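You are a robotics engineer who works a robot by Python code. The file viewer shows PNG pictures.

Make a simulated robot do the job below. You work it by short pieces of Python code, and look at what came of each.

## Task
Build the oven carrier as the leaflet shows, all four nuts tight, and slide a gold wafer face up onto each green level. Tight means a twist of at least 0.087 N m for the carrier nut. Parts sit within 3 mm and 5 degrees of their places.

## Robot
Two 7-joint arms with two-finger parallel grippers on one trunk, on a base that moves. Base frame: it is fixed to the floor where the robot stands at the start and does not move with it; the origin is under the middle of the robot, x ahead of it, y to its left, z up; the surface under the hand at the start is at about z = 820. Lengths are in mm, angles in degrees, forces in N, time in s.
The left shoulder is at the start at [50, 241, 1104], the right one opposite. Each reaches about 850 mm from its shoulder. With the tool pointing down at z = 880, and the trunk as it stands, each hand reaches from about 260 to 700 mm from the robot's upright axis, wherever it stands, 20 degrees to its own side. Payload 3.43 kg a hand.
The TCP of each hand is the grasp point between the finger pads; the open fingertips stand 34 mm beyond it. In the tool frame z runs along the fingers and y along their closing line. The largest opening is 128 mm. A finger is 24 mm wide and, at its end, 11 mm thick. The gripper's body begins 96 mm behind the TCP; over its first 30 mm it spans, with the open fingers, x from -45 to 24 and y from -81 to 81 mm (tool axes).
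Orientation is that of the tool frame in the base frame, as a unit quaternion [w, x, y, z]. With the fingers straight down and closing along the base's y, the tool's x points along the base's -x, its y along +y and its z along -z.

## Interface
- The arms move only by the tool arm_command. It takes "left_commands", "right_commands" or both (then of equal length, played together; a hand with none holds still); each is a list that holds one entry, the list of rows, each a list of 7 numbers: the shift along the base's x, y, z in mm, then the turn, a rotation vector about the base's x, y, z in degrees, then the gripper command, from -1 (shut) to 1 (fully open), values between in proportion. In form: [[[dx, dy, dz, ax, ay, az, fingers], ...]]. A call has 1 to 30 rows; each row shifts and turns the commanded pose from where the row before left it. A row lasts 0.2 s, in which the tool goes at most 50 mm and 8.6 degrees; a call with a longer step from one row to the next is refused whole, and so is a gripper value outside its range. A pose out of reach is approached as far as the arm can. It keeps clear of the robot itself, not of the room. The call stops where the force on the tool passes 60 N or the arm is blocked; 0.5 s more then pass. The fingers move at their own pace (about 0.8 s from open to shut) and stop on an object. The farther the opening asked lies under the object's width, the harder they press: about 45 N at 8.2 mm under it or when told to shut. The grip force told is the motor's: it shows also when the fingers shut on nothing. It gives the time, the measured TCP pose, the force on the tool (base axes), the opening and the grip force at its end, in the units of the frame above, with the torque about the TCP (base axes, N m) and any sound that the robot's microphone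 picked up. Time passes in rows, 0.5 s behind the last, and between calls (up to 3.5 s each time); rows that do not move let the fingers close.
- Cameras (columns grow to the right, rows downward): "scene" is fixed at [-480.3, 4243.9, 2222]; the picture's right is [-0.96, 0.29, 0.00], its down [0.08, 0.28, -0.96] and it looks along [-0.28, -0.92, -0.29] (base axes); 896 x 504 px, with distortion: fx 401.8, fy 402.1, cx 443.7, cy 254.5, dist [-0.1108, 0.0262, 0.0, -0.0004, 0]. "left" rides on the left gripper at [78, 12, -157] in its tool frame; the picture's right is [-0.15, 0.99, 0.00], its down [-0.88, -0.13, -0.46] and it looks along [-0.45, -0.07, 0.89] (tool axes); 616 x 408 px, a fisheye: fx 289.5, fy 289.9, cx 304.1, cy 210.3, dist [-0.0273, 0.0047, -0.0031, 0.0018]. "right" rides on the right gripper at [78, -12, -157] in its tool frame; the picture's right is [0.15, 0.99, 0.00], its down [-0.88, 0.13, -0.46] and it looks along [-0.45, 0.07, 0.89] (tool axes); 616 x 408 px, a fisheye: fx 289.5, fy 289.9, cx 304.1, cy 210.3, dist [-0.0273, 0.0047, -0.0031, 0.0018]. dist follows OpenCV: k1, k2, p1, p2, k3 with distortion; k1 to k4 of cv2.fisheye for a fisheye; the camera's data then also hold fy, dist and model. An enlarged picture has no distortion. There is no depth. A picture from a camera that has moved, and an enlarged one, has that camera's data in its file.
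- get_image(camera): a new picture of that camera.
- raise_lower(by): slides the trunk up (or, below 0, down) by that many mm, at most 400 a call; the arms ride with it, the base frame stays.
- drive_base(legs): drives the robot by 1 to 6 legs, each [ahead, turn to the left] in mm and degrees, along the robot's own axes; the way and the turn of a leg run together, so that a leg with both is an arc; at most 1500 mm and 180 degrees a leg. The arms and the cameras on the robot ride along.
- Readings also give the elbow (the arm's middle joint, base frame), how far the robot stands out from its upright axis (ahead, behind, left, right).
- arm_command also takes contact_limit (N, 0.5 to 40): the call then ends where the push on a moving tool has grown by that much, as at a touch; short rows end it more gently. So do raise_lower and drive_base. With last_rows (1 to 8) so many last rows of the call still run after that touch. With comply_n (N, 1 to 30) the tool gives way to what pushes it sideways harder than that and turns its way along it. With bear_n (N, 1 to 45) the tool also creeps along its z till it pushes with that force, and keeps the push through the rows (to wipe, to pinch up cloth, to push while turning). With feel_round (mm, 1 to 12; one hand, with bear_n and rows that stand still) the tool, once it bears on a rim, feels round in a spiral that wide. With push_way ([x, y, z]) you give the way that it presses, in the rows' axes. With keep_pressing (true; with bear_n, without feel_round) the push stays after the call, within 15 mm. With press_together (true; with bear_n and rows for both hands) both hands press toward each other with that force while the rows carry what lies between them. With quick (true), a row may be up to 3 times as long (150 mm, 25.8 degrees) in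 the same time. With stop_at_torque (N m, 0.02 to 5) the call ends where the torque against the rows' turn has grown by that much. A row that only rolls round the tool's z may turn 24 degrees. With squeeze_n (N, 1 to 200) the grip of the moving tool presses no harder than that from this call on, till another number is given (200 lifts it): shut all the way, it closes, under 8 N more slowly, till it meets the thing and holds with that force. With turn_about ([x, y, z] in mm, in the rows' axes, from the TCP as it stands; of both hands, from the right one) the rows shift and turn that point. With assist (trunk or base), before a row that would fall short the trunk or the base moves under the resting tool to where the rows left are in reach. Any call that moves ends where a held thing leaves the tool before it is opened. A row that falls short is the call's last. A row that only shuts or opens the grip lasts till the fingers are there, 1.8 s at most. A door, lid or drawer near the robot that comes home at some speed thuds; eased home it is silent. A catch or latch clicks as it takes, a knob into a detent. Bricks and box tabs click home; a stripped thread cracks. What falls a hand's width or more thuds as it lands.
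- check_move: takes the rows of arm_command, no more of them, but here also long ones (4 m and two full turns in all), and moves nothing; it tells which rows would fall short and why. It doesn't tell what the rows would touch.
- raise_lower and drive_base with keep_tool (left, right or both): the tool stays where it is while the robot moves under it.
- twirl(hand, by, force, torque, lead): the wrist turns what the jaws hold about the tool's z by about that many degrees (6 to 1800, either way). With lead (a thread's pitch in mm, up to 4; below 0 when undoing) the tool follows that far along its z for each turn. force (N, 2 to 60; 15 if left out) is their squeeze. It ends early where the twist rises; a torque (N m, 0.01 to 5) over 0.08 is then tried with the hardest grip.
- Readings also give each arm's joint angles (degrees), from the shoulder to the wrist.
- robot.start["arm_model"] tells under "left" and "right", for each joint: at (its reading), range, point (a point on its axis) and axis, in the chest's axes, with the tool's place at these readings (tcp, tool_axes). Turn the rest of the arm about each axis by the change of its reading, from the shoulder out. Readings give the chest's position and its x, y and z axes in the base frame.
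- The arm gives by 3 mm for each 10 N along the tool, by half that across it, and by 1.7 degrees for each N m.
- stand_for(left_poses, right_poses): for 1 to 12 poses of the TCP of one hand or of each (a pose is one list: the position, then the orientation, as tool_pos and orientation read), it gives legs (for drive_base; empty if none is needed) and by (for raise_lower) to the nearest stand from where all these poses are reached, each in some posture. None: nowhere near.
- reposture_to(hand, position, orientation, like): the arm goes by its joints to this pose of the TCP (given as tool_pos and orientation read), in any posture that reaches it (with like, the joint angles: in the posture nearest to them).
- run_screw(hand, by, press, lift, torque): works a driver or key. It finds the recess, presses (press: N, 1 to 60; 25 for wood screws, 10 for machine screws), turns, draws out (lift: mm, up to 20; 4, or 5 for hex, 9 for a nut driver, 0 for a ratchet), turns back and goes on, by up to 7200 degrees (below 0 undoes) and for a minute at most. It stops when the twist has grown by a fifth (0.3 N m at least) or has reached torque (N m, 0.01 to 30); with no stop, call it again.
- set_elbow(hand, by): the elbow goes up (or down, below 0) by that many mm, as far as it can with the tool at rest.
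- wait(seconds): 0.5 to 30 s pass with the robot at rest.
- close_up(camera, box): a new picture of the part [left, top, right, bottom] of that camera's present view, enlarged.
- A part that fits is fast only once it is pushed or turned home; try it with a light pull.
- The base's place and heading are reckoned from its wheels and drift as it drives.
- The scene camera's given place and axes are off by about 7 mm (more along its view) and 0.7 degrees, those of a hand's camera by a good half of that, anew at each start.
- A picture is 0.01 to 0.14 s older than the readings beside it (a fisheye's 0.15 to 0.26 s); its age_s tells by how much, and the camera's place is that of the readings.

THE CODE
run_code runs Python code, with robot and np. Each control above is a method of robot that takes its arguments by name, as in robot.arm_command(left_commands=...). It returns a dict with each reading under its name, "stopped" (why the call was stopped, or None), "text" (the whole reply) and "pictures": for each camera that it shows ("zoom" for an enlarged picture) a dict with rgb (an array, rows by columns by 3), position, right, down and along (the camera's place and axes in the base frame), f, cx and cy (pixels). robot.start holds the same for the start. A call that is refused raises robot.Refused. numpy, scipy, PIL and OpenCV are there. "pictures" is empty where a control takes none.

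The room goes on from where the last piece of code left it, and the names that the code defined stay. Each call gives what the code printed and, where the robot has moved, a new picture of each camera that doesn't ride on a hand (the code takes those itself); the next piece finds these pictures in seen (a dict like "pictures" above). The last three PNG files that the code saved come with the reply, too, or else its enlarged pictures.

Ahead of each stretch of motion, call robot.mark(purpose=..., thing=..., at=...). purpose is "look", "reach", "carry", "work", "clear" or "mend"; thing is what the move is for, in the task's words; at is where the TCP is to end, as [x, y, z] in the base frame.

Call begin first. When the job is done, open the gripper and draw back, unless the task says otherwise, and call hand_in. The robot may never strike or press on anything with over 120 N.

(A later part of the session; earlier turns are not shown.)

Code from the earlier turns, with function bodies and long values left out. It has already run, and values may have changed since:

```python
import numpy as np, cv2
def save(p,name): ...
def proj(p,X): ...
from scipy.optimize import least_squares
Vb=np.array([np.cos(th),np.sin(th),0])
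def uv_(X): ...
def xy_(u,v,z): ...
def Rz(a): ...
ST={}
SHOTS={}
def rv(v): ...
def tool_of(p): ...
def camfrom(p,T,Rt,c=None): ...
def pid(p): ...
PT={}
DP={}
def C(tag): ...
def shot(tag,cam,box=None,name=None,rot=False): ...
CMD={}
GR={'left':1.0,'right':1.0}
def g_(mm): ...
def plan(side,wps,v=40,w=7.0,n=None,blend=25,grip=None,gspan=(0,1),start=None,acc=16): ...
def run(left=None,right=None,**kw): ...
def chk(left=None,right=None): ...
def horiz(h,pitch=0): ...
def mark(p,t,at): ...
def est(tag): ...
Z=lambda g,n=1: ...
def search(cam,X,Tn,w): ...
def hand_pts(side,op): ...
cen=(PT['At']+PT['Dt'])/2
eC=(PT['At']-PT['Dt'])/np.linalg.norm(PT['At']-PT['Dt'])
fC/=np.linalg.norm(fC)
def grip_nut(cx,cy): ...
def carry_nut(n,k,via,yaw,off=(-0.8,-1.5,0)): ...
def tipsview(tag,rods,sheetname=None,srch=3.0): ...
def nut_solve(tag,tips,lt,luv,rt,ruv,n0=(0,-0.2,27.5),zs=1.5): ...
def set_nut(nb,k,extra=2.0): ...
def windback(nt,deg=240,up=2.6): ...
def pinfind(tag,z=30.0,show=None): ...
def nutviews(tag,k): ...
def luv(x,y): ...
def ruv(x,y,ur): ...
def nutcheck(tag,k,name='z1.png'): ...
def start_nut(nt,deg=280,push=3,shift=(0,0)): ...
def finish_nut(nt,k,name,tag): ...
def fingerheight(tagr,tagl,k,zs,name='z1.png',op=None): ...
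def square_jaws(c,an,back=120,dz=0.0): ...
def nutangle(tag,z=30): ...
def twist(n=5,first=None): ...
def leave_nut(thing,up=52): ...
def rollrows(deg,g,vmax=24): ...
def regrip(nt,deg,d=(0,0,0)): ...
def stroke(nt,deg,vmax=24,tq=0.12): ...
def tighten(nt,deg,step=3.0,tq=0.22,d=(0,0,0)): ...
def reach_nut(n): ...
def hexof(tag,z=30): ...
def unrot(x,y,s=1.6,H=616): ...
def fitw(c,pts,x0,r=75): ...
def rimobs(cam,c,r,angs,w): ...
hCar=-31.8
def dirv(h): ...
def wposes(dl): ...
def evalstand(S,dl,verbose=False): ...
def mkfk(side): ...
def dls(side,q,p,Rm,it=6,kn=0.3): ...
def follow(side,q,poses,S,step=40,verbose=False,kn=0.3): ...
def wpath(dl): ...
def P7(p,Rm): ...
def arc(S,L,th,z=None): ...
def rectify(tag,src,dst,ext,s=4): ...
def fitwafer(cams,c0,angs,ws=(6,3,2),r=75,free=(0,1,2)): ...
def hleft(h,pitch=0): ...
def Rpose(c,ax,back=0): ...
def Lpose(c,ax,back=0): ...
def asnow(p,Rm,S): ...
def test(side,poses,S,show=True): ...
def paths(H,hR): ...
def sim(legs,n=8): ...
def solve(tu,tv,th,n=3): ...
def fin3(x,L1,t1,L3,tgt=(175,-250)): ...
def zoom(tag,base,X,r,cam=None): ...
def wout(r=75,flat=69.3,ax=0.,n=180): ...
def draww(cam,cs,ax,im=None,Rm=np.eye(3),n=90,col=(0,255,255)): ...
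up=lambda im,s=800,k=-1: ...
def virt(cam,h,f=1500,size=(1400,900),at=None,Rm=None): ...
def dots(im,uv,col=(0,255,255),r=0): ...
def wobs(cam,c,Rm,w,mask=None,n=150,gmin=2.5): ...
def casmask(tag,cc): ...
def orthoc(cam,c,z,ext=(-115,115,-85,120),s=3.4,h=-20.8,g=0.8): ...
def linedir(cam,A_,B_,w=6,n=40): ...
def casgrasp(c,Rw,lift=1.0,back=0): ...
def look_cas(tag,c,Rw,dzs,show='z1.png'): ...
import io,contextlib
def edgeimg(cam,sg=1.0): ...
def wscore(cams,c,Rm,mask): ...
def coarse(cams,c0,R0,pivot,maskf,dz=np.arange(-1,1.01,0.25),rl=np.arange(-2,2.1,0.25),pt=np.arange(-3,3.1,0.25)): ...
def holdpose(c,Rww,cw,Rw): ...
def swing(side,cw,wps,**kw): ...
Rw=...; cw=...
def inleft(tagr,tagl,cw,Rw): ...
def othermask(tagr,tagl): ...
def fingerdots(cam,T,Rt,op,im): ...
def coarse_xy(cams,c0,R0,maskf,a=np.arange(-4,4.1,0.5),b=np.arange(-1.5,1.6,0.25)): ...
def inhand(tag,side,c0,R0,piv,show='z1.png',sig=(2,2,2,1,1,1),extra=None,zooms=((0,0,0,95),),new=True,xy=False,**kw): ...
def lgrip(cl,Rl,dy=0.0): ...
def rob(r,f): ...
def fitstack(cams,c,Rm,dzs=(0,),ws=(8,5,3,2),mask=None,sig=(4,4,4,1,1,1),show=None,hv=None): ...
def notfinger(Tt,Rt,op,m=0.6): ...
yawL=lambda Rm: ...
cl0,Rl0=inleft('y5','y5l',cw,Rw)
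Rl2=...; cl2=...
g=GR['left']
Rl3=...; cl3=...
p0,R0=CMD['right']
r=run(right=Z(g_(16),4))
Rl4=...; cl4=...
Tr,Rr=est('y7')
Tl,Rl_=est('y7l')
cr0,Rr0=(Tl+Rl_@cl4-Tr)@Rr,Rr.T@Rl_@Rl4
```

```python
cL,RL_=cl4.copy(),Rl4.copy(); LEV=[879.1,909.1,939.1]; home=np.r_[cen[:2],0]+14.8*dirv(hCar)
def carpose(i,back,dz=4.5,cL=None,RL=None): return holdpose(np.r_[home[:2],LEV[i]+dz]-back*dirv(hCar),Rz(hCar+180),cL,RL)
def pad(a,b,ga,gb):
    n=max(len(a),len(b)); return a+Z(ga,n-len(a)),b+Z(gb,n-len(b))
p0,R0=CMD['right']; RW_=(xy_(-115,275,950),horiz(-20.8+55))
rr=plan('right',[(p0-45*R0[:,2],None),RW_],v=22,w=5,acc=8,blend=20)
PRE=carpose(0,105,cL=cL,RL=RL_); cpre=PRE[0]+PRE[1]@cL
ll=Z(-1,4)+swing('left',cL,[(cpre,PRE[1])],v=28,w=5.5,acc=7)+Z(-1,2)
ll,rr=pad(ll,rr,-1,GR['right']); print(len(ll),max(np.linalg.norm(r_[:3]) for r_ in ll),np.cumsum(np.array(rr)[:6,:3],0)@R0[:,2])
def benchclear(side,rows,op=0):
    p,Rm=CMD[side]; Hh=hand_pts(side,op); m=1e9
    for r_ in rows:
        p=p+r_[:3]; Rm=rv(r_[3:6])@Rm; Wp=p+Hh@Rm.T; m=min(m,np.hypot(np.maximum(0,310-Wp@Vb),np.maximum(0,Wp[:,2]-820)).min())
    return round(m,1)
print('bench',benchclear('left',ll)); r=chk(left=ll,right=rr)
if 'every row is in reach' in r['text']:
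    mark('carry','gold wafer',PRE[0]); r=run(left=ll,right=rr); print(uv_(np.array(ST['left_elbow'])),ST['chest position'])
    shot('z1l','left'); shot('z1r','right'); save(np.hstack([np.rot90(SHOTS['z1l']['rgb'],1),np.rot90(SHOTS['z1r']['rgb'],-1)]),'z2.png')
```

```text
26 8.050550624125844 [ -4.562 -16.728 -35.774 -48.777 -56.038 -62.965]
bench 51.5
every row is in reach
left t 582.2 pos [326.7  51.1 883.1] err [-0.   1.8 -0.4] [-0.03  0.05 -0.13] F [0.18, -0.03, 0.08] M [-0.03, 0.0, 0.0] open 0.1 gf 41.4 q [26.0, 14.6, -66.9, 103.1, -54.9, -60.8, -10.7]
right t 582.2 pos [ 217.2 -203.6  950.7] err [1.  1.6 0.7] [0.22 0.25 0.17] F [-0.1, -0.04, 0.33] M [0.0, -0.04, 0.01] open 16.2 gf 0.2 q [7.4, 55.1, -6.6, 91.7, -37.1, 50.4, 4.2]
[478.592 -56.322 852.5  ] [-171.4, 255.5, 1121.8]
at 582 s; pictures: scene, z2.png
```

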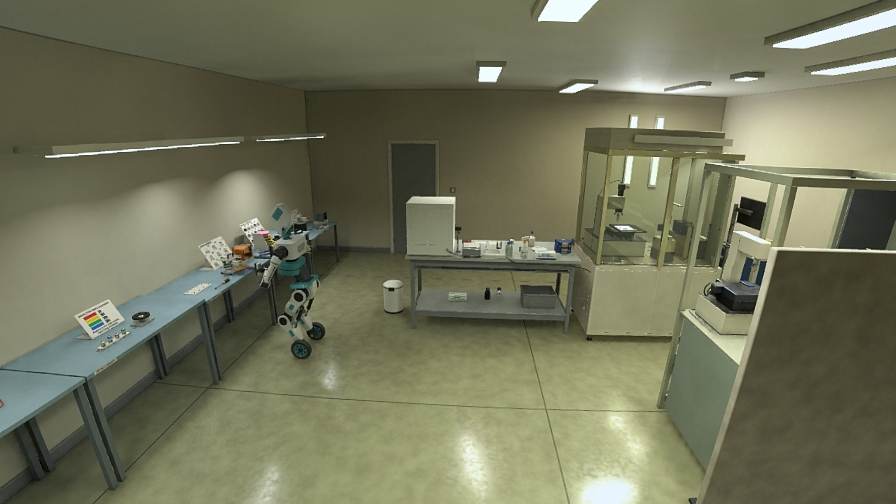

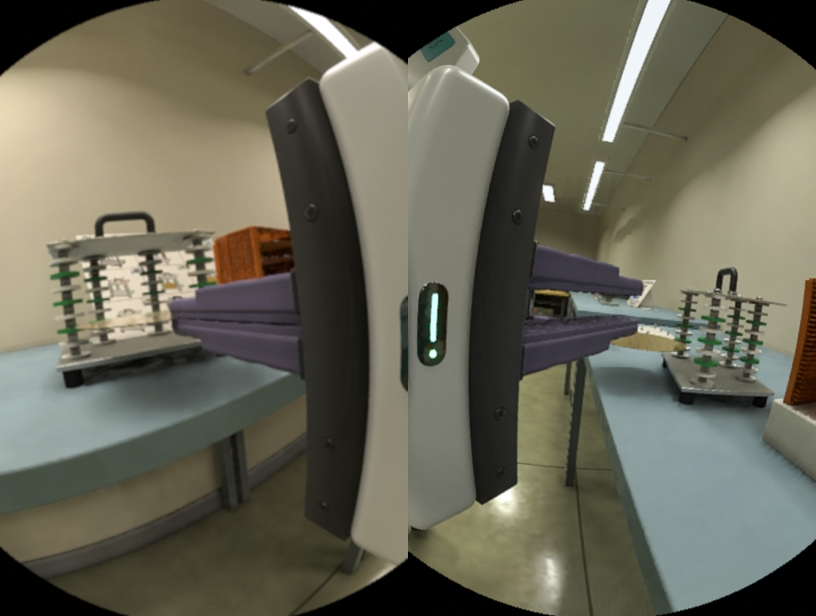

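```python
def colpts(cam,k,dxy=(0,0),rh=6.5):
    b=np.r_[PT[k+'f'][:2]+dxy,845.1]; d=b-cam['position']; d[2]=0; D_=np.linalg.norm(d); d/=D_; l=np.array([-d[1],d[0],0]); X=[];T=[];kind=[]
    for i in range(9):
        for sg in (-1,1):
            for r_,zs,kd in ((17.5,(1.3,2.7),0),(rh,(7,8.5,10,11.5) if i<8 else (),1)):
                off=sg*l*r_*np.sqrt(1-(r_/D_)**2)-d*r_*r_/D_
                for z in zs: X.append(b+off+[0,0,15*i+z]); T.append([0,0,1.]); kind.append(kd)
        for a in np.radians(np.linspace(-60,60,7)):
            o=17.5*(-d*np.cos(a)+l*np.sin(a)); t=d*np.sin(a)+l*np.cos(a)
            for z in (0,4): X.append(b+o+[0,0,15*i+z]); T.append(t); kind.append(2)
    return np.array(X),np.array(T),np.array(kind)
def hidden_by_cols(cam,X,own):
    o=cam['position']; ok=np.ones(len(X),bool); s=np.linspace(0,1,260)[None,:,None]; Q=o+(X[:,None,:]-o)*s
    for k in 'ABCD':
        rr=np.linalg.norm(Q[...,:2]-PT[k+'f'][:2],axis=2); zz=(Q[...,2]-845.1); ins=(zz>-1)&(zz<125)
        if k==own: ok&=~(ins&(rr<17)&((zz%15)>0.2)&((zz%15)<3.8)).any(1)
        else: ok&=~(ins&(rr<19)).any(1)
    e=(Q[...,:2]-cen[:2])@eC[:2]; f=(Q[...,:2]-cen[:2])@fC[:2]
    return ok&~((np.abs(e)<99)&(f>-17.5)&(f<104)&(Q[...,2]>969.4)&(Q[...,2]<972)).any(1)
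def fit_carrier(base,tags,ws=(14,8,4,2.5),sig=(3,0.6),show='z1.png',extra=None,d0=None):
    p=SHOTS[base]; T,Rt=tool_of(p); d=DP.get(pid(p),np.zeros(6)).copy() if d0 is None else np.array(d0,float); op=p['open']
    cam=lambda t,d:camfrom(SHOTS[t],T+d[:3],rv(d[3:])@Rt)
    for w in ws:
        D=[]; nf=notfinger(T+d[:3],rv(d[3:])@Rt,op if op>2 else -3,m=2)
        for t_ in tags:
            c=cam(t_,d)
            for k in 'ABCD':
                X,Tn,kd=colpts(c,k); m=hidden_by_cols(c,X,k)&nf(c,X)&((X-c['position'])@c['along']>20)
                if w>5: m&=kd<2
                if extra is not None: m&=extra(c,X)
                if not m.any(): continue
                X,Tn,kd=X[m],Tn[m],kd[m]; q,nn,ok,gm=search(c,X,Tn,w*max(0.7,c['f']/1500)); D.append((t_,k,X[ok],q[ok],nn[ok],kd[ok]))
        def f(x):
            cs={t_:cam(t_,x) for t_ in tags}
            return np.concatenate([rob(((proj(cs[t_],X)-q)*nn).sum(1)/np.where(kd==2,3,1.5),max(0.6,w/5)) for t_,k,X,q,nn,kd in D if len(X)]+[x[:3]/sig[0],x[3:]/sig[1]])
        s=least_squares(f,d); d=s.x
    DP[pid(p)]=d; sd=np.sqrt(np.diag(np.linalg.inv(s.jac.T@s.jac))); print('carrier view',base,d.round(2),'sd',sd.round(2),'med',np.median(np.abs(s.fun)).round(2),len(s.fun))
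    for t_,k,X,q,nn,kd in D:
        c=cam(t_,d); e=((q-proj(c,X))*nn).sum(1); 
        if (kd<2).sum()>5:
            l=np.cross([0,0,1.],(PT[k+'f']-c['position'])*[1,1,0]); l/=np.linalg.norm(l); mm=((proj(c,X+0.1*l)-proj(c,X))*nn).sum(1)/0.1; sd_=np.sign((X-PT[k+'f'])@l)
            print('  ',t_,k,[(('fl','hub')[j]+('L' if sg>0 else 'R'),round(float(np.median((e/mm)[(kd==j)&(sd_==sg)])),2)) for j in (0,1) for sg in(1,-1) if ((kd==j)&(sd_==sg)).sum()>2])
    if show:
        ims=[]
        for t_ in tags:
            c=cam(t_,d); im=c['rgb'].copy()
            for tt,k,X,q,nn,kd in D:
                if tt==t_ and len(X): dots(im,proj(c,X),(255,0,0))
            ims.append(up(im,800 if len(tags)>1 else 1100,-1 if p['cam']=='right' else 1))
        save(np.hstack(ims),show)
    return d
zoom('z1la','z1l',np.r_[(PT['Df']*0.62+PT['Cf']*0.38)[:2],905],62); zoom('z1lb','z1l',np.r_[(PT['Af']*0.55+PT['Bf']*0.45)[:2],910],55); zoom('z1ra','z1r',np.r_[cen[:2]-15*fC[:2],905],62)
fit_carrier('z1l',['z1la','z1lb']); fit_carrier('z1r',['z1ra'],show='z2.png')
```

```text
carrier view z1l [ 0.17 -2.05  0.12  0.36  0.62  0.1 ] sd [0.24 0.13 0.4  0.06 0.09 0.05] med 0.23 430
   z1la B [('flL', -0.01)]
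   z1la C [('flL', -0.25), ('flR', -0.09), ('hubL', -0.34), ('hubR', -0.09)]
   z1la D [('flL', 0.06), ('flR', 0.08), ('hubL', -0.05), ('hubR', 0.13)]
   z1lb A [('flL', -0.15), ('flR', -0.04), ('hubL', -0.21), ('hubR', -0.04)]
   z1lb B [('flL', 0.12), ('flR', 0.3), ('hubL', 0.06), ('hubR', 0.26)]
carrier view z1r [ 1.38 -1.78 -0.15 -0.1  -0.1   0.08] sd [0.3  0.26 0.25 0.04 0.05 0.03] med 0.11 725
   z1ra A [('flL', -0.08), ('flR', 0.16), ('hubL', -0.02), ('hubR', 0.11)]
   z1ra B [('flL', -0.51), ('hubL', -0.47), ('hubR', -0.23)]
   z1ra C [('hubL', -0.04), ('hubR', 0.13)]
   z1ra D [('flL', -0.16), ('flR', 0.12), ('hubL', -0.07), ('hubR', 0.13)]
at 582 s; pictures: z1.png, z2.png
```

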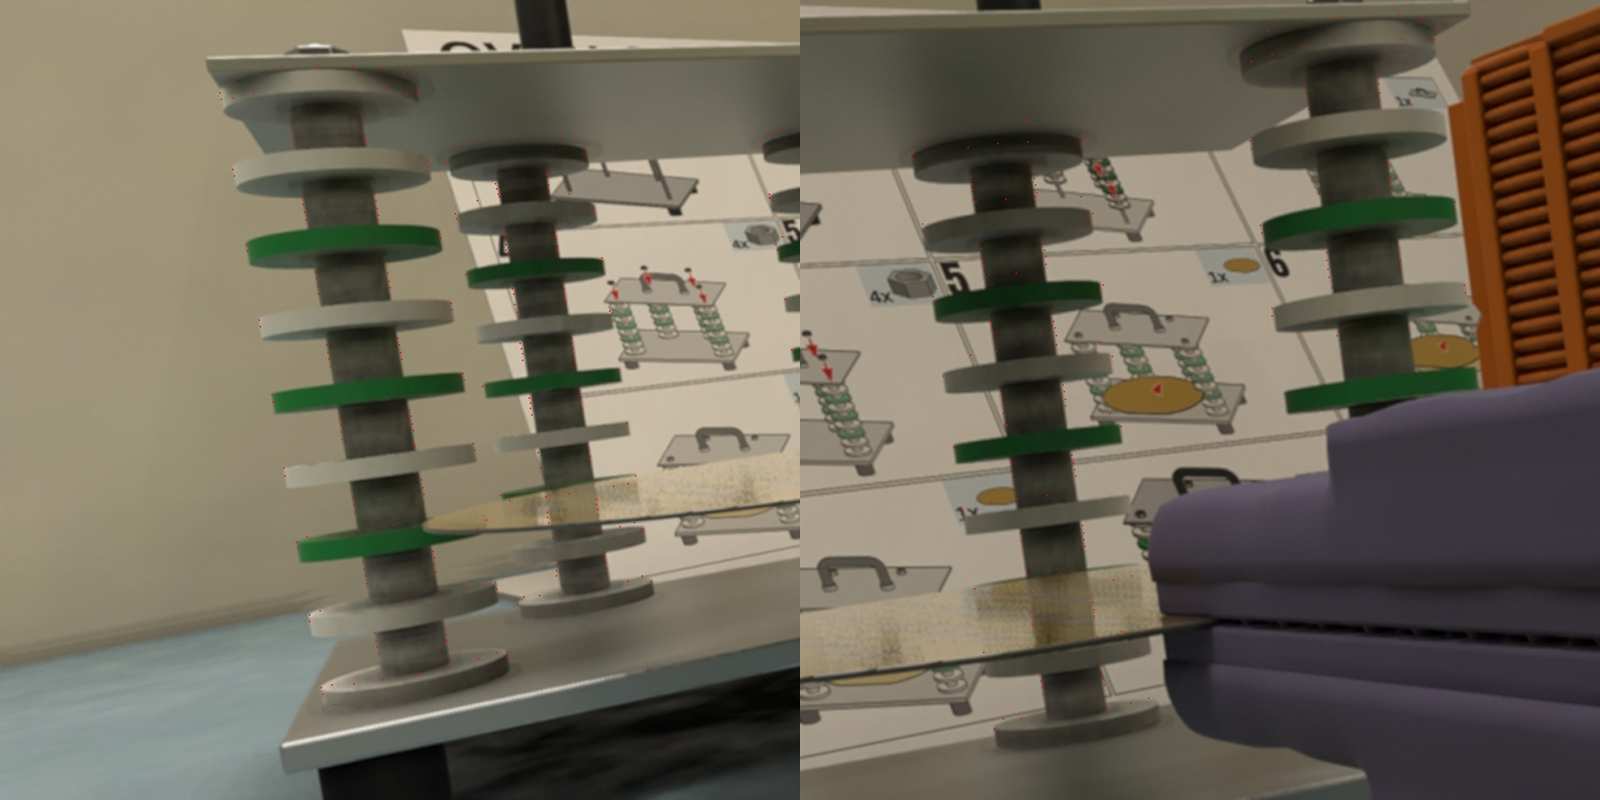

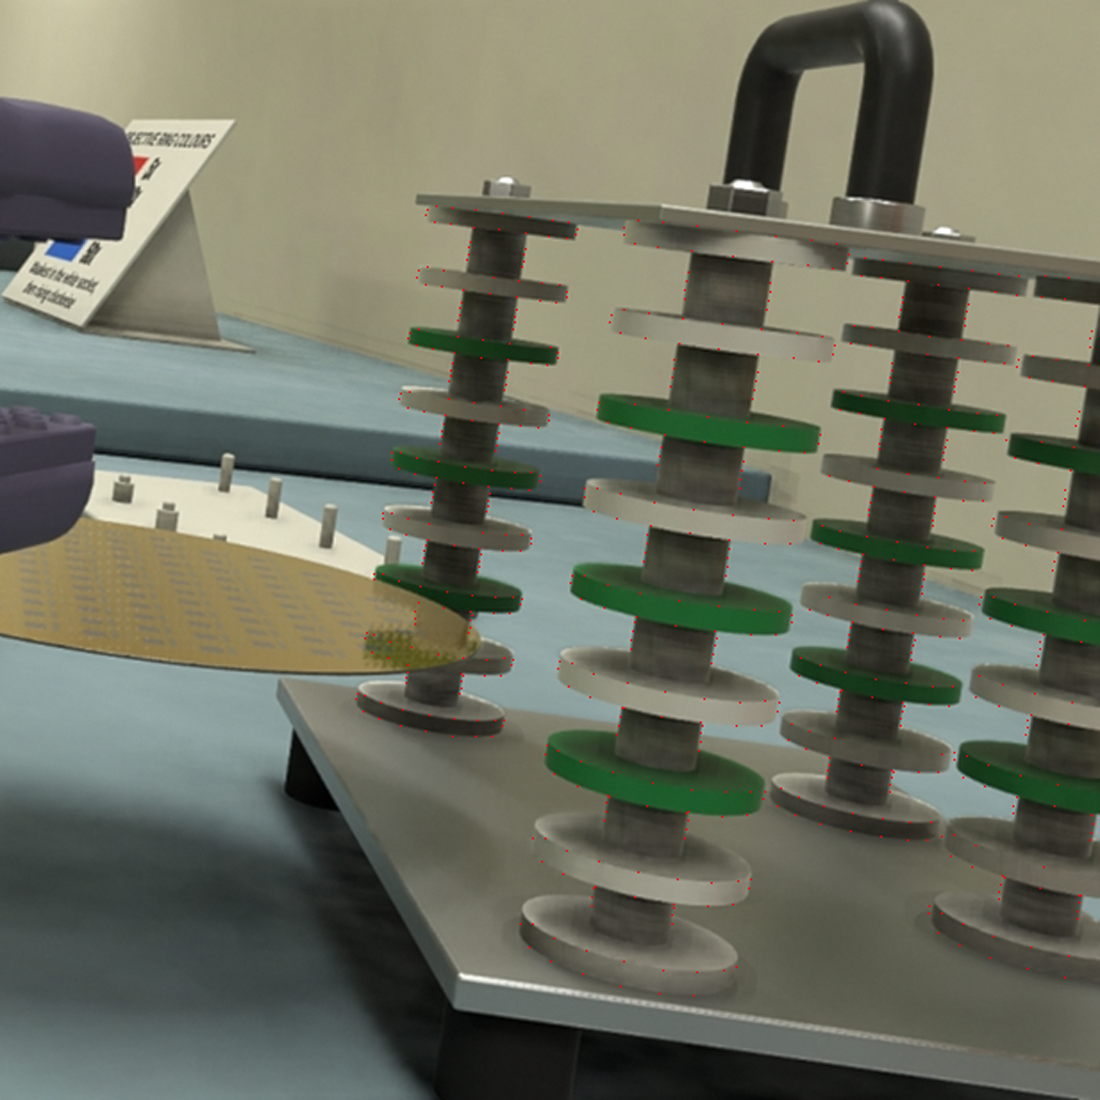

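```python
def ef(X): d=np.array(X)[:2]-cen[:2]; return np.array([d@eC[:2],d@fC[:2],X[2]])
def wafer_in_carrier(bl,tl,br,tr,cL,RL,show='z1.png',held=True,c0=None,R0=None,ws=(6,4,2.5,2),sig=(2,2,2,1,1,0.3)):
    Tl,Rl_=est(bl); Tr,Rr=est(br); ol=SHOTS[bl]['open']; n1=notfinger(Tl,Rl_,ol if ol>2 else -3,m=1.5); n2=notfinger(Tr,Rr,SHOTS[br]['open'],m=1.5)
    if c0 is None: c0,R0=Tl+Rl_@cL,Rl_@RL
    print('expected',ef(c0).round(2),'tilt',np.degrees([R0[:,2]@eC,R0[:,2]@fC]).round(2) if len(eC)==3 else '')
    def m(cam,X,Pl):
        o=cam['position']; s=np.linspace(0,1,260)[None,:,None]; Q=o+(X[:,None,:]-o)*s; ok=n1(cam,X)&n2(cam,X)
        for k in 'ABCD':
            rr=np.linalg.norm(Q[...,:2]-PT[k+'f'][:2],axis=2); zz=Q[...,2]-845.1; ins=(zz>-1)&(zz<125); ok&=~(ins&((rr<7.5)|((rr<18.5)&(((zz+0.6)%15)<5.2)))).any(1)
        return ok
    c,Rm=fitstack([C(t) for t in tl+tr],c0,R0,ws=ws,mask=m,sig=sig)
    print('wafer e,f,z',ef(c).round(2),'tilt',np.degrees([Rm[:2,2]@eC[:2],Rm[:2,2]@fC[:2]]).round(2),'flat heading',round(np.degrees(np.arctan2(-Rm[1,0],-Rm[0,0]))-hCar,2),'in tool',((c-Tl)@Rl_).round(2))
    ims=[]
    for t in tl+tr:
        cam=C(t); P=wout(n=120)[0]; X=c+P@Rm.T; ims.append(up(dots(cam['rgb'].copy(),proj(cam,X[m(cam,X,P)])),min(800,1800//len(tl+tr)),-1 if cam['cam']=='right' else 1))
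    if show: save(np.hstack(ims),show)
    return c,Rm
Tl,Rl_=est('z1l'); zoom('z1rb','z1r',Tl+Rl_@cL,50)
cW,RW=wafer_in_carrier('z1l',['z1la','z1lb'],'z1r',['z1rb'],cL,RL_)
_=inhand('z1l','left',cL,RL_,[62,0,0],zooms=((30,0,0,70),),dz=[0],rl=np.arange(-0.6,0.7,0.3),pt=np.arange(-0.6,0.7,0.3),sig=(0.5,1,2,1,1,0.3),show=None)
```

```text
expected [  0.72 -89.43 882.74] tilt [-0.02  0.63]
fit dx [-0.21 -0.27  0.01 -0.03  0.23 -0.01] sd [0.23 0.14 0.04 0.04 0.04 0.3 ] med px 0.45 164
wafer e,f,z [  0.45 -89.22 882.74] tilt [0.02 0.46] flat heading 0.03 in tool [-0.02 -0.06 89.12]
coarse [(608.06, -0.3, 0.0, 0.0), (594.36, 0.0, 0.0, 0.0), (569.87, -0.6, 0.0, 0.0)]
fit dx [ 0.   -0.24 -0.1   0.23  0.15 -0.01] sd [0.5  0.14 0.09 0.09 0.04 0.3 ] med px 0.18 86
wafer in tool [-0.05 -0.16 88.9 ] roll,pitch (deg) [ 0.02 -0.02]
at 582 s; pictures: z1.png
```

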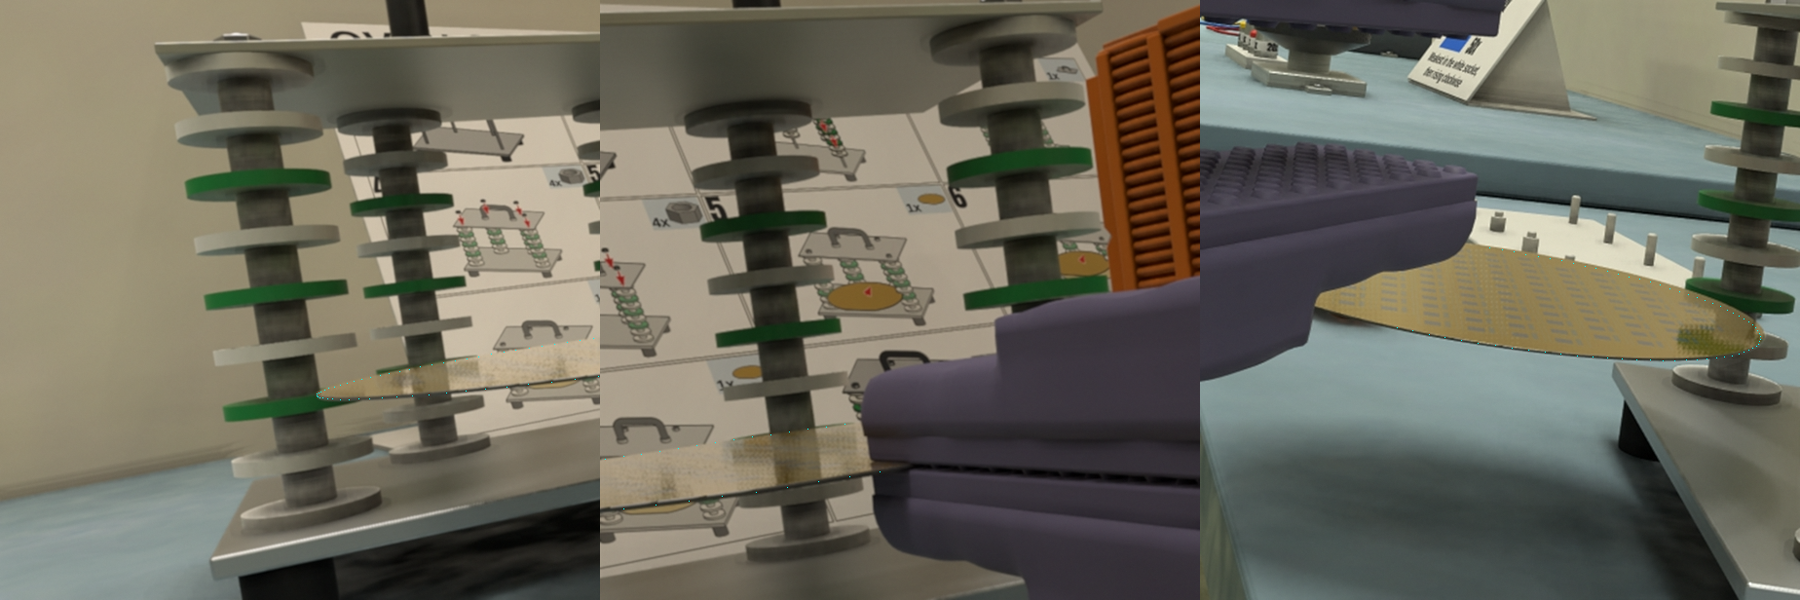

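```python
cL=np.array([-0.03,-0.1,89.05]); eC3,fC3=np.r_[eC[:2],0],np.r_[fC[:2],0]
def wmove(cW,RW,e,f,z,level=True):
    """left command that takes the wafer from cW,RW (carrier's frame) to e,f,z, level and with the flat to the front"""
    p,Rc=CMD['left']; d=np.r_[cen[:2],z]+e*eC3+f*fC3-cW; Rn=(Rz(hCar+180)@RW.T if level else np.eye(3))@Rc
    return p+Rc@cL+d-Rn@cL,Rn
T1=wmove(cW,RW,0,-24,883.0); mark('carry','gold wafer',wmove(cW,RW,0,14.8,879.6)[0])
rows=plan('left',[T1],v=11,acc=3.5)+Z(-1,2); print(benchclear('left',rows))
r=run(left=rows)
def look_car(tag,cexp,lev,held=True,show='z1.png',R0=None):
    tl,tr=tag+'l',tag+'r'; dl,dr=DP[pid(SHOTS[LAST[0]])],DP[pid(SHOTS[LAST[1]])]
    shot(tl,'left'); shot(tr,'right'); DP.setdefault(pid(SHOTS[tl]),dl.copy()); DP.setdefault(pid(SHOTS[tr]),dr.copy()); LAST[:]=[tl,tr]
    zoom(tl+'a',tl,np.r_[(PT['Df']*0.62+PT['Cf']*0.38)[:2],lev+8],72); zoom(tl+'b',tl,np.r_[(PT['Af']*0.5+PT['Bf']*0.5)[:2],908],72); zoom(tr+'a',tr,np.r_[cen[:2]-5*fC[:2],905],68)
    with contextlib.redirect_stdout(io.StringIO()) as so:
        fit_carrier(tl,[tl+'a',tl+'b'],show='z2.png'); fit_carrier(tr,[tr+'a'],show=None)
    print('\n'.join(l for l in so.getvalue().split('\n') if l.startswith('carrier')))
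    return wafer_in_carrier(tl,[tl+'a',tl+'b'],tr,[tr+'a'],cL,RL_,show=show,c0=None if held else cexp,R0=R0)
RL_=_[1]; LAST=['z1l','z1r']
cW,RW=look_car('z2',None,879)
```

```text
42.6
left t 584.5 pos [381.4  14.9 882.9] err [-1.  -0.5 -0.1] [ 0.22 -0.04  0.15] F [0.35, -0.07, 0.11] M [0.0, 0.02, 0.01] open 0.1 gf 41.8 q [33.0, 9.8, -64.8, 89.7, -52.9, -54.5, -6.6]
carrier view z2l [ 0.02 -1.58  0.79  0.24  0.61  0.17] sd [0.19 0.1  0.2  0.05 0.08 0.05] med 0.15 469
carrier view z2r [ 2.72 -0.62  1.02 -0.36  0.2   0.09] sd [0.29 0.25 0.36 0.06 0.07 0.03] med 0.19 573
expected [  0.75 -23.82 883.37] tilt [ 0.09 -0.03]
fit dx [-0.31  1.32 -0.15  0.03  0.04  0.05] sd [0.2  0.21 0.05 0.06 0.04 0.29] med px 0.38 195
wafer e,f,z [  2.07 -23.51 883.23] tilt [0.07 0.  ] flat heading 0.27 in tool [-1.36 -0.24 89.32]
at 585 s; pictures: scene, z2.png, z1.png
```

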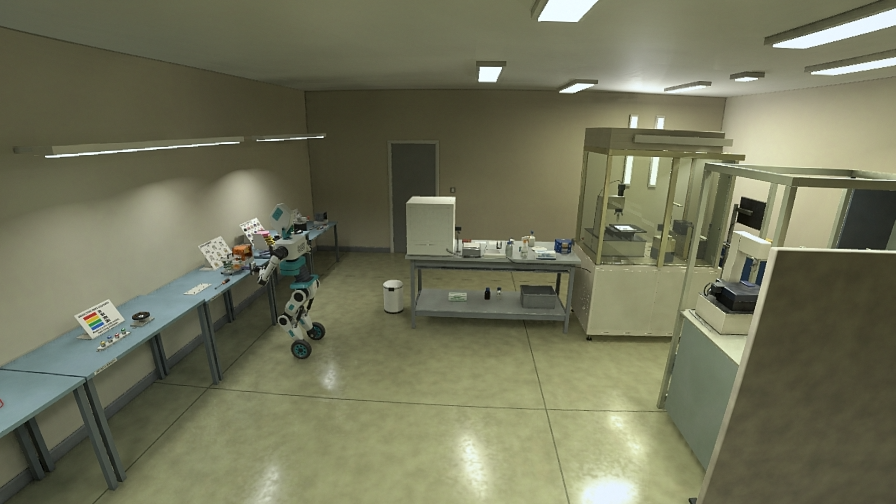

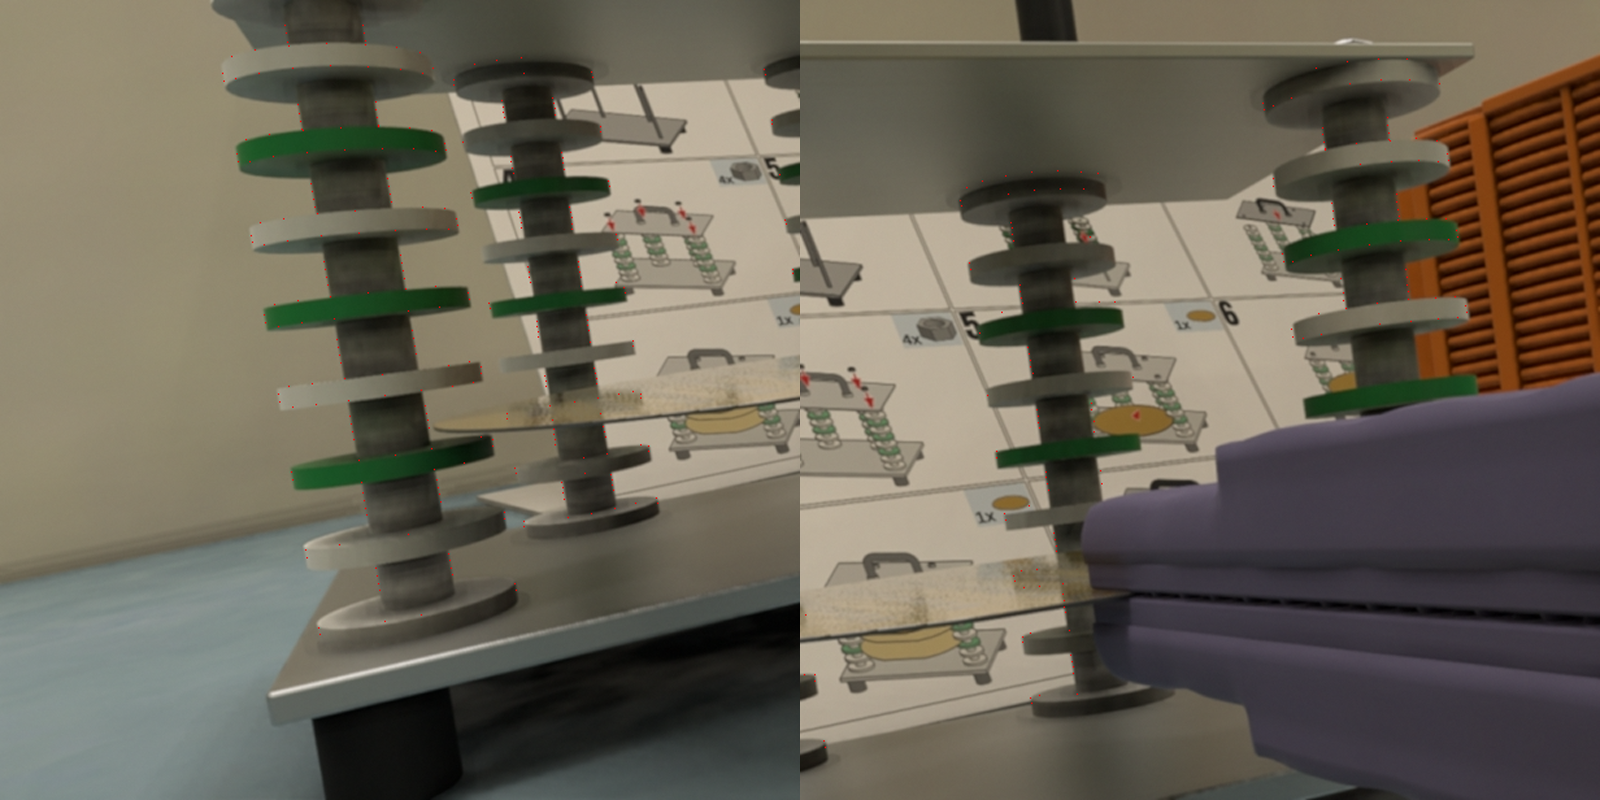

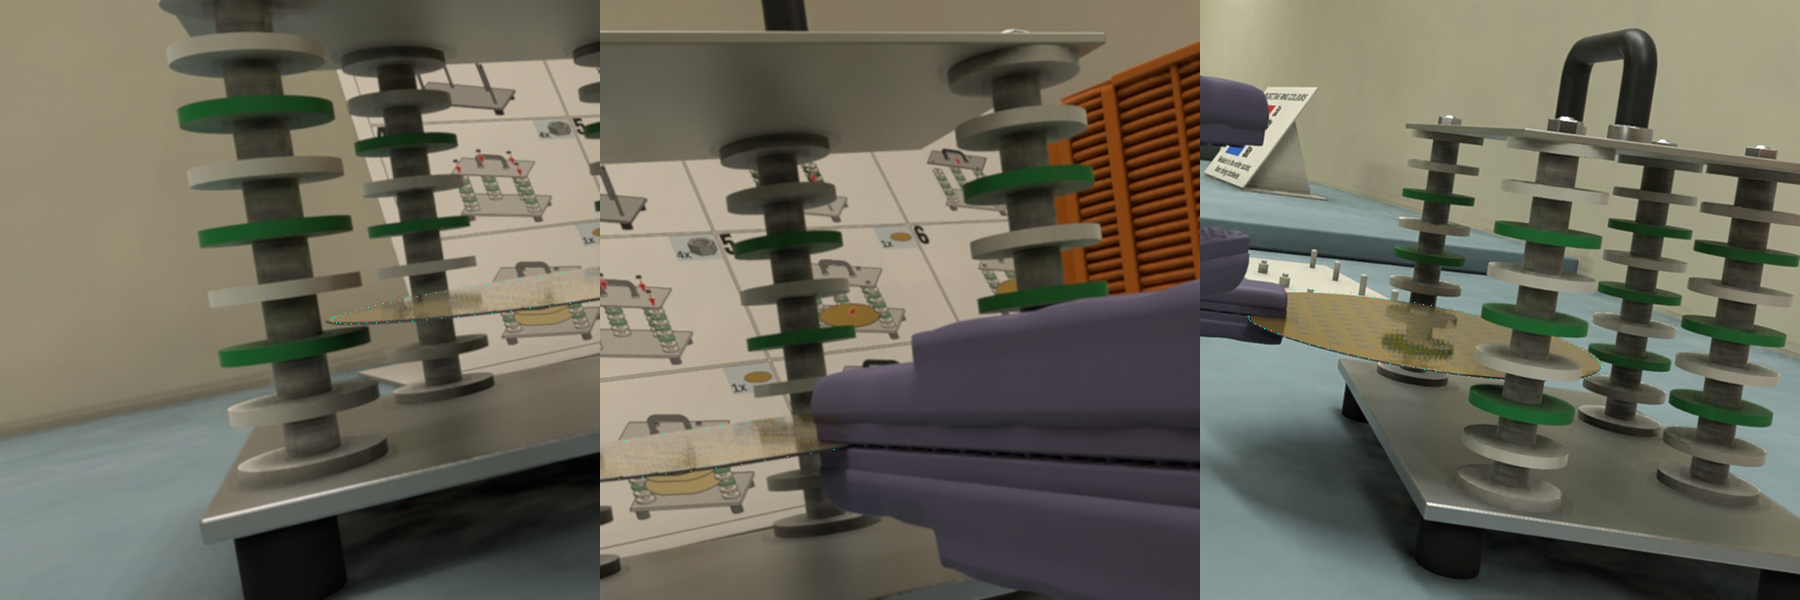

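```python
def gapview(tl,name='z1.png'):
    Tl,Rl_=est(tl); c0,R0=Tl+Rl_@cL,Rl_@RL_; zoom(tl+'g',tl,c0-75*eC3,22); cam=C(tl+'g'); im=cam['rgb'].copy()
    dots(im,proj(cam,c0+wout(n=180)[0]@R0.T)); X,Tn,kd=colpts(cam,'D'); dots(im,proj(cam,X[kd<2]),(255,0,0))
    save(np.hstack([up(cam['rgb'],800,1),up(im,800,1)]),name); return c0,R0
cW,RW=gapview('z2l'); print(ef(cW),ef(C('z2l')['position']),SHOTS['z2lg']['f'])
```

```text
[  0.752 -23.815 883.375] [ -67.091 -264.084  897.108] 2298.0
at 585 s; pictures: z1.png
```

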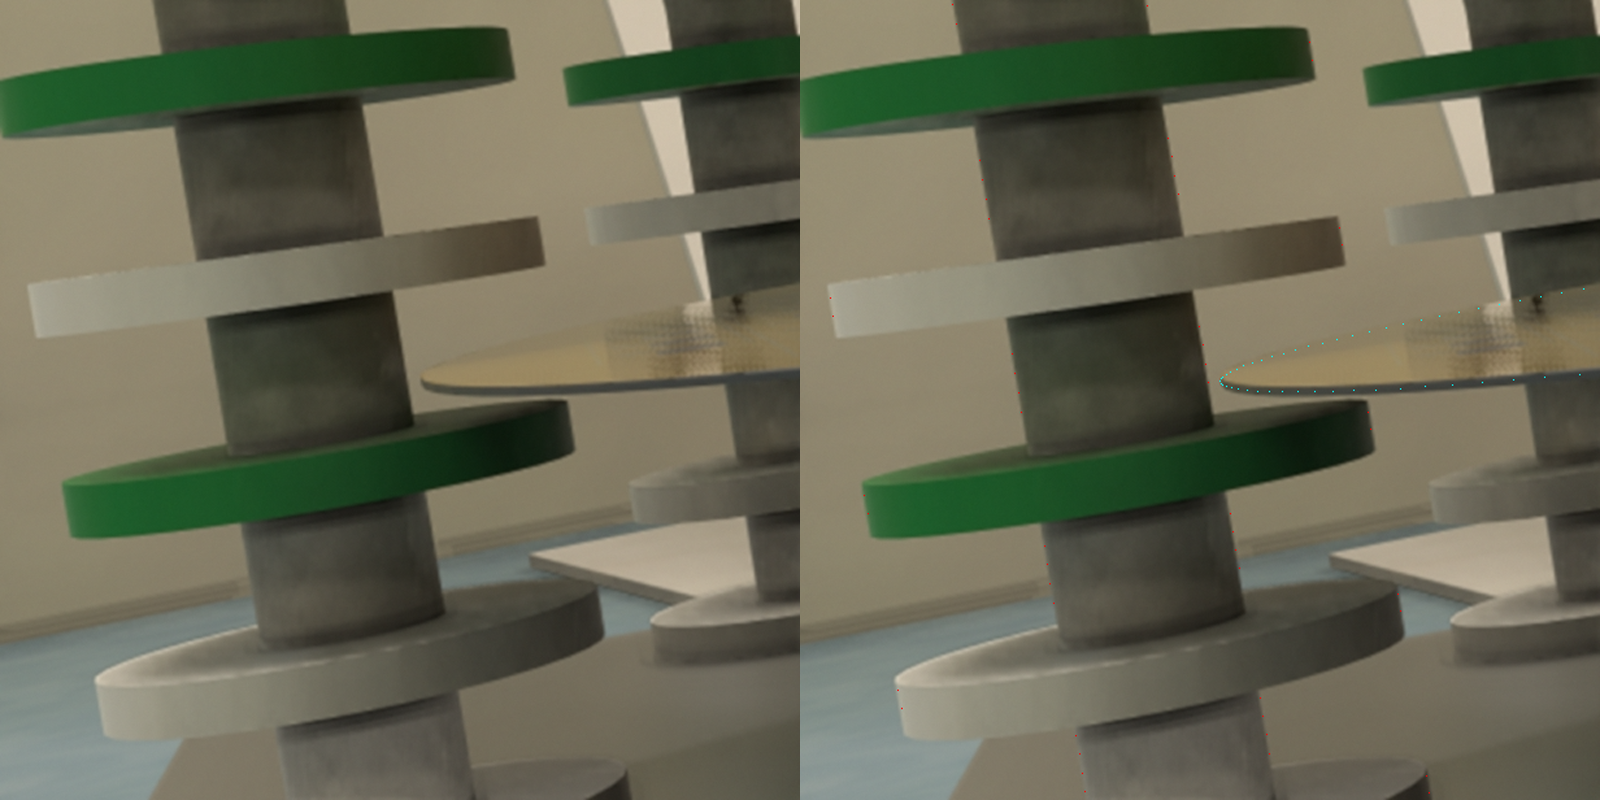

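```python
wps=[wmove(cW,RW,-0.1,-12,883.0,False),wmove(cW,RW,-0.1,9,882.2,False),wmove(cW,RW,-0.1,14.8,880.4,False)]
rows=plan('left',wps,v=4.5,acc=2,blend=4)+Z(-1,2); print(len(rows),benchclear('left',rows))
r=run(left=rows,contact_limit=2.5)
cW,RW=look_car('z3',None,879)
```

```text
13 9.8
left t 587.3 pos [414.   -5.  880.3] err [-1.7 -0.8  0.3] [ 0.22 -0.04  0.15] F [0.28, -0.39, -0.26] M [0.0, 0.06, -0.01] open 0.1 gf 42.1 q [36.7, 6.4, -63.4, 80.3, -53.2, -50.0, -3.4]
carrier view z3l [ 1.7  -2.25 -0.63  0.09  0.02  0.18] sd [0.13 0.08 0.11 0.04 0.05 0.04] med 0.1 560
carrier view z3r [ 2.18 -1.11 -0.32 -0.09 -0.12  0.1 ] sd [0.27 0.25 0.28 0.05 0.05 0.03] med 0.13 785
expected [ -0.12  15.54 880.28] tilt [ 0.13 -0.65]
fit dx [ 0.57  0.04 -0.06 -0.04 -0.02  0.03] sd [0.19 0.17 0.04 0.05 0.04 0.3 ] med px 0.11 191
wafer e,f,z [ -0.09  14.97 880.21] tilt [ 0.18 -0.57] flat heading 0.19 in tool [-0.05 -0.16 88.48]
at 587 s; pictures: scene, z2.png, z1.png
```

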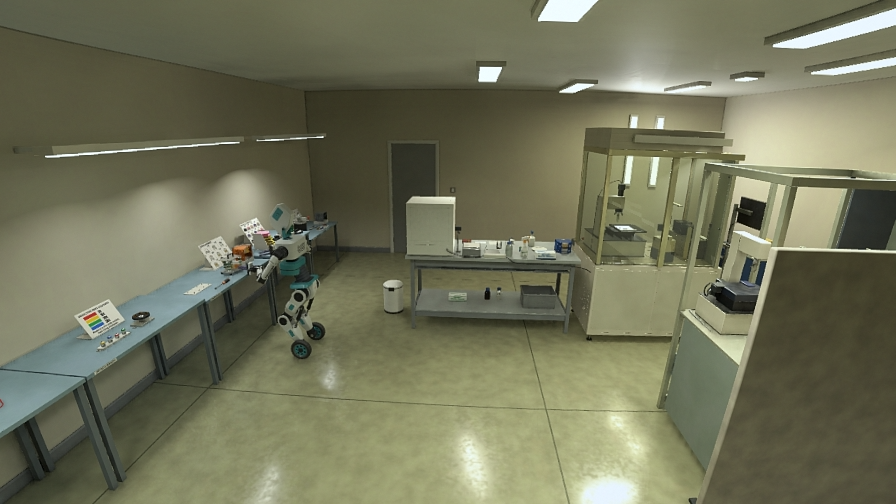

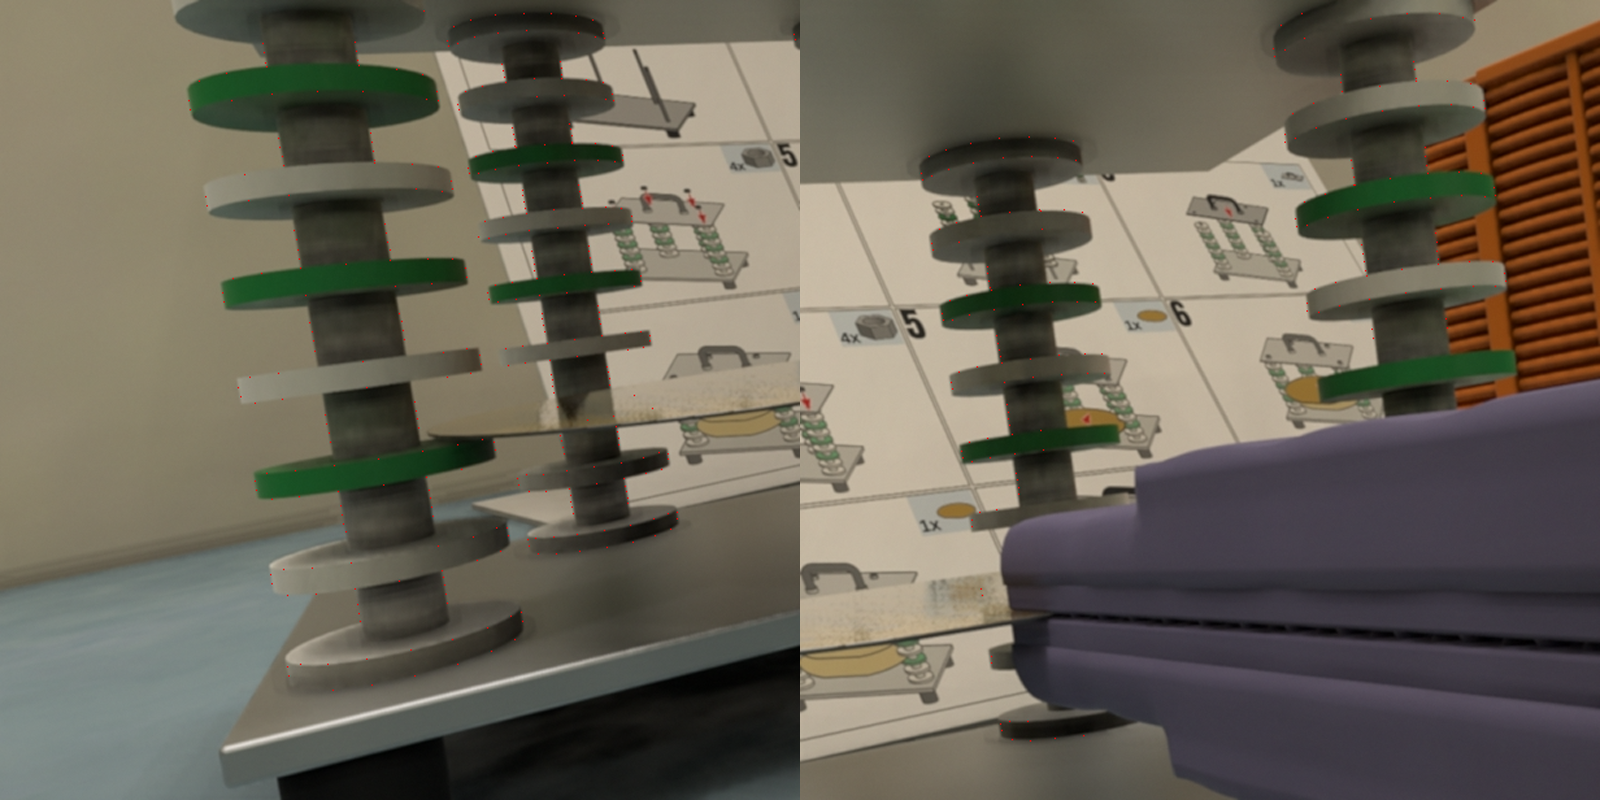

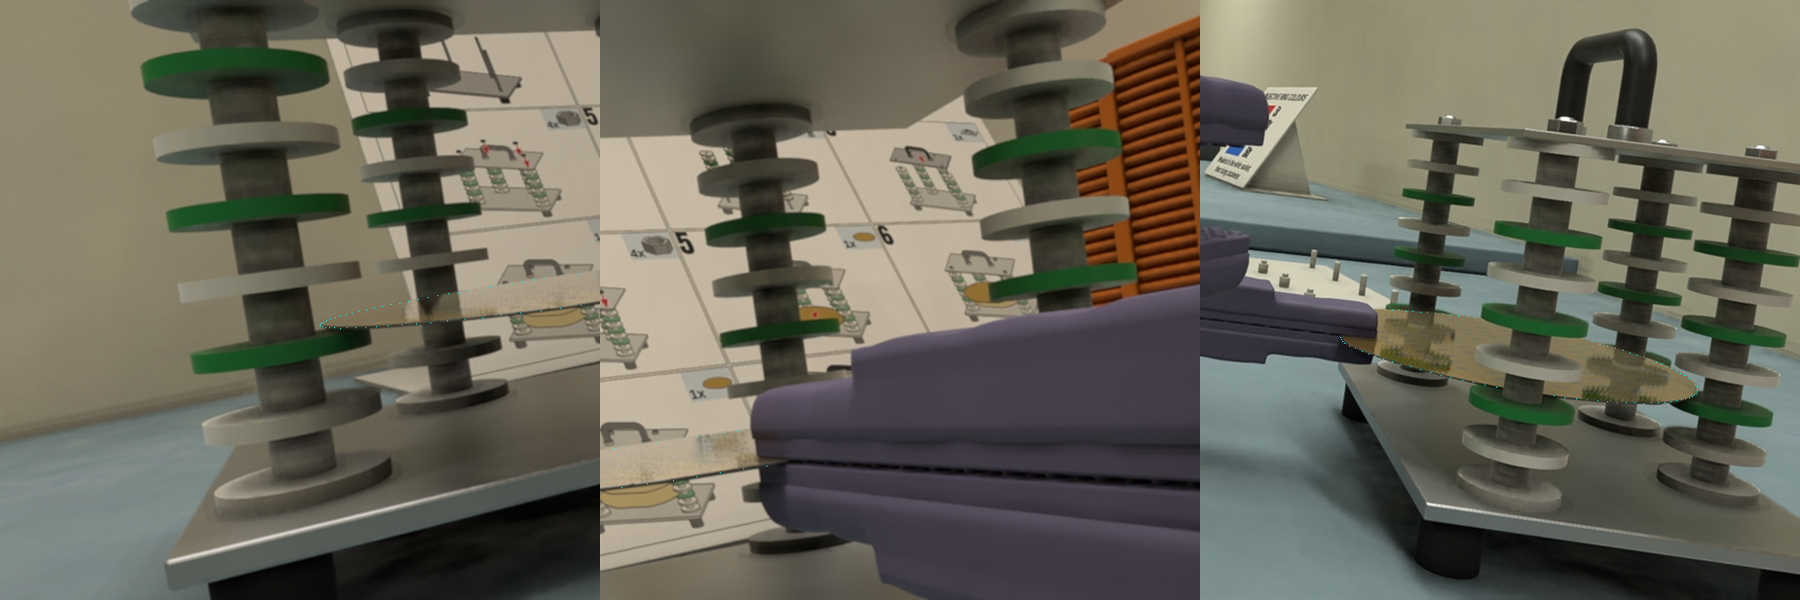

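```python
d=0.6*fC3+[0,0,-0.7]
r=run(left=[[*map(float,d),0,0,0,-1],[0,0,0,0,0,0,-1]]+Z(g_(14),4))
cW,RW=look_car('z4',np.r_[cen[:2]+15.3*fC[:2],879.45],879,held=False,R0=Rz(hCar+180))
```

```text
left t 589.0 pos [415.9  -3.6 879.7] err [-0.3  0.9  0.4] [ 0.22 -0.04  0.15] F [-0.09, 0.05, -0.14] M [-0.01, 0.01, 0.02] open 13.9 gf 0.0 q [36.8, 6.4, -63.4, 80.0, -53.2, -49.8, -3.3]
carrier view z4l [ 0.98 -2.82 -0.49 -0.01  0.15  0.12] sd [0.16 0.08 0.16 0.05 0.06 0.05] med 0.12 469
carrier view z4r [ 2.35 -0.84 -0.36  0.03 -0.41  0.08] sd [0.32 0.29 0.51 0.07 0.08 0.03] med 0.22 440
expected [ -0.    15.3  879.45] tilt [-0.01 -0.07]
fit dx [-2.51 -7.05  0.21 -0.27  0.04  0.04] sd [0.24 0.57 0.05 0.08 0.04 0.29] med px 0.46 167
wafer e,f,z [ -7.05  17.81 879.66] tilt [ 0.27 -0.04] flat heading 0.04 in tool [ 6.57 -0.64 90.77]
at 589 s; pictures: scene, z2.png, z1.png
```

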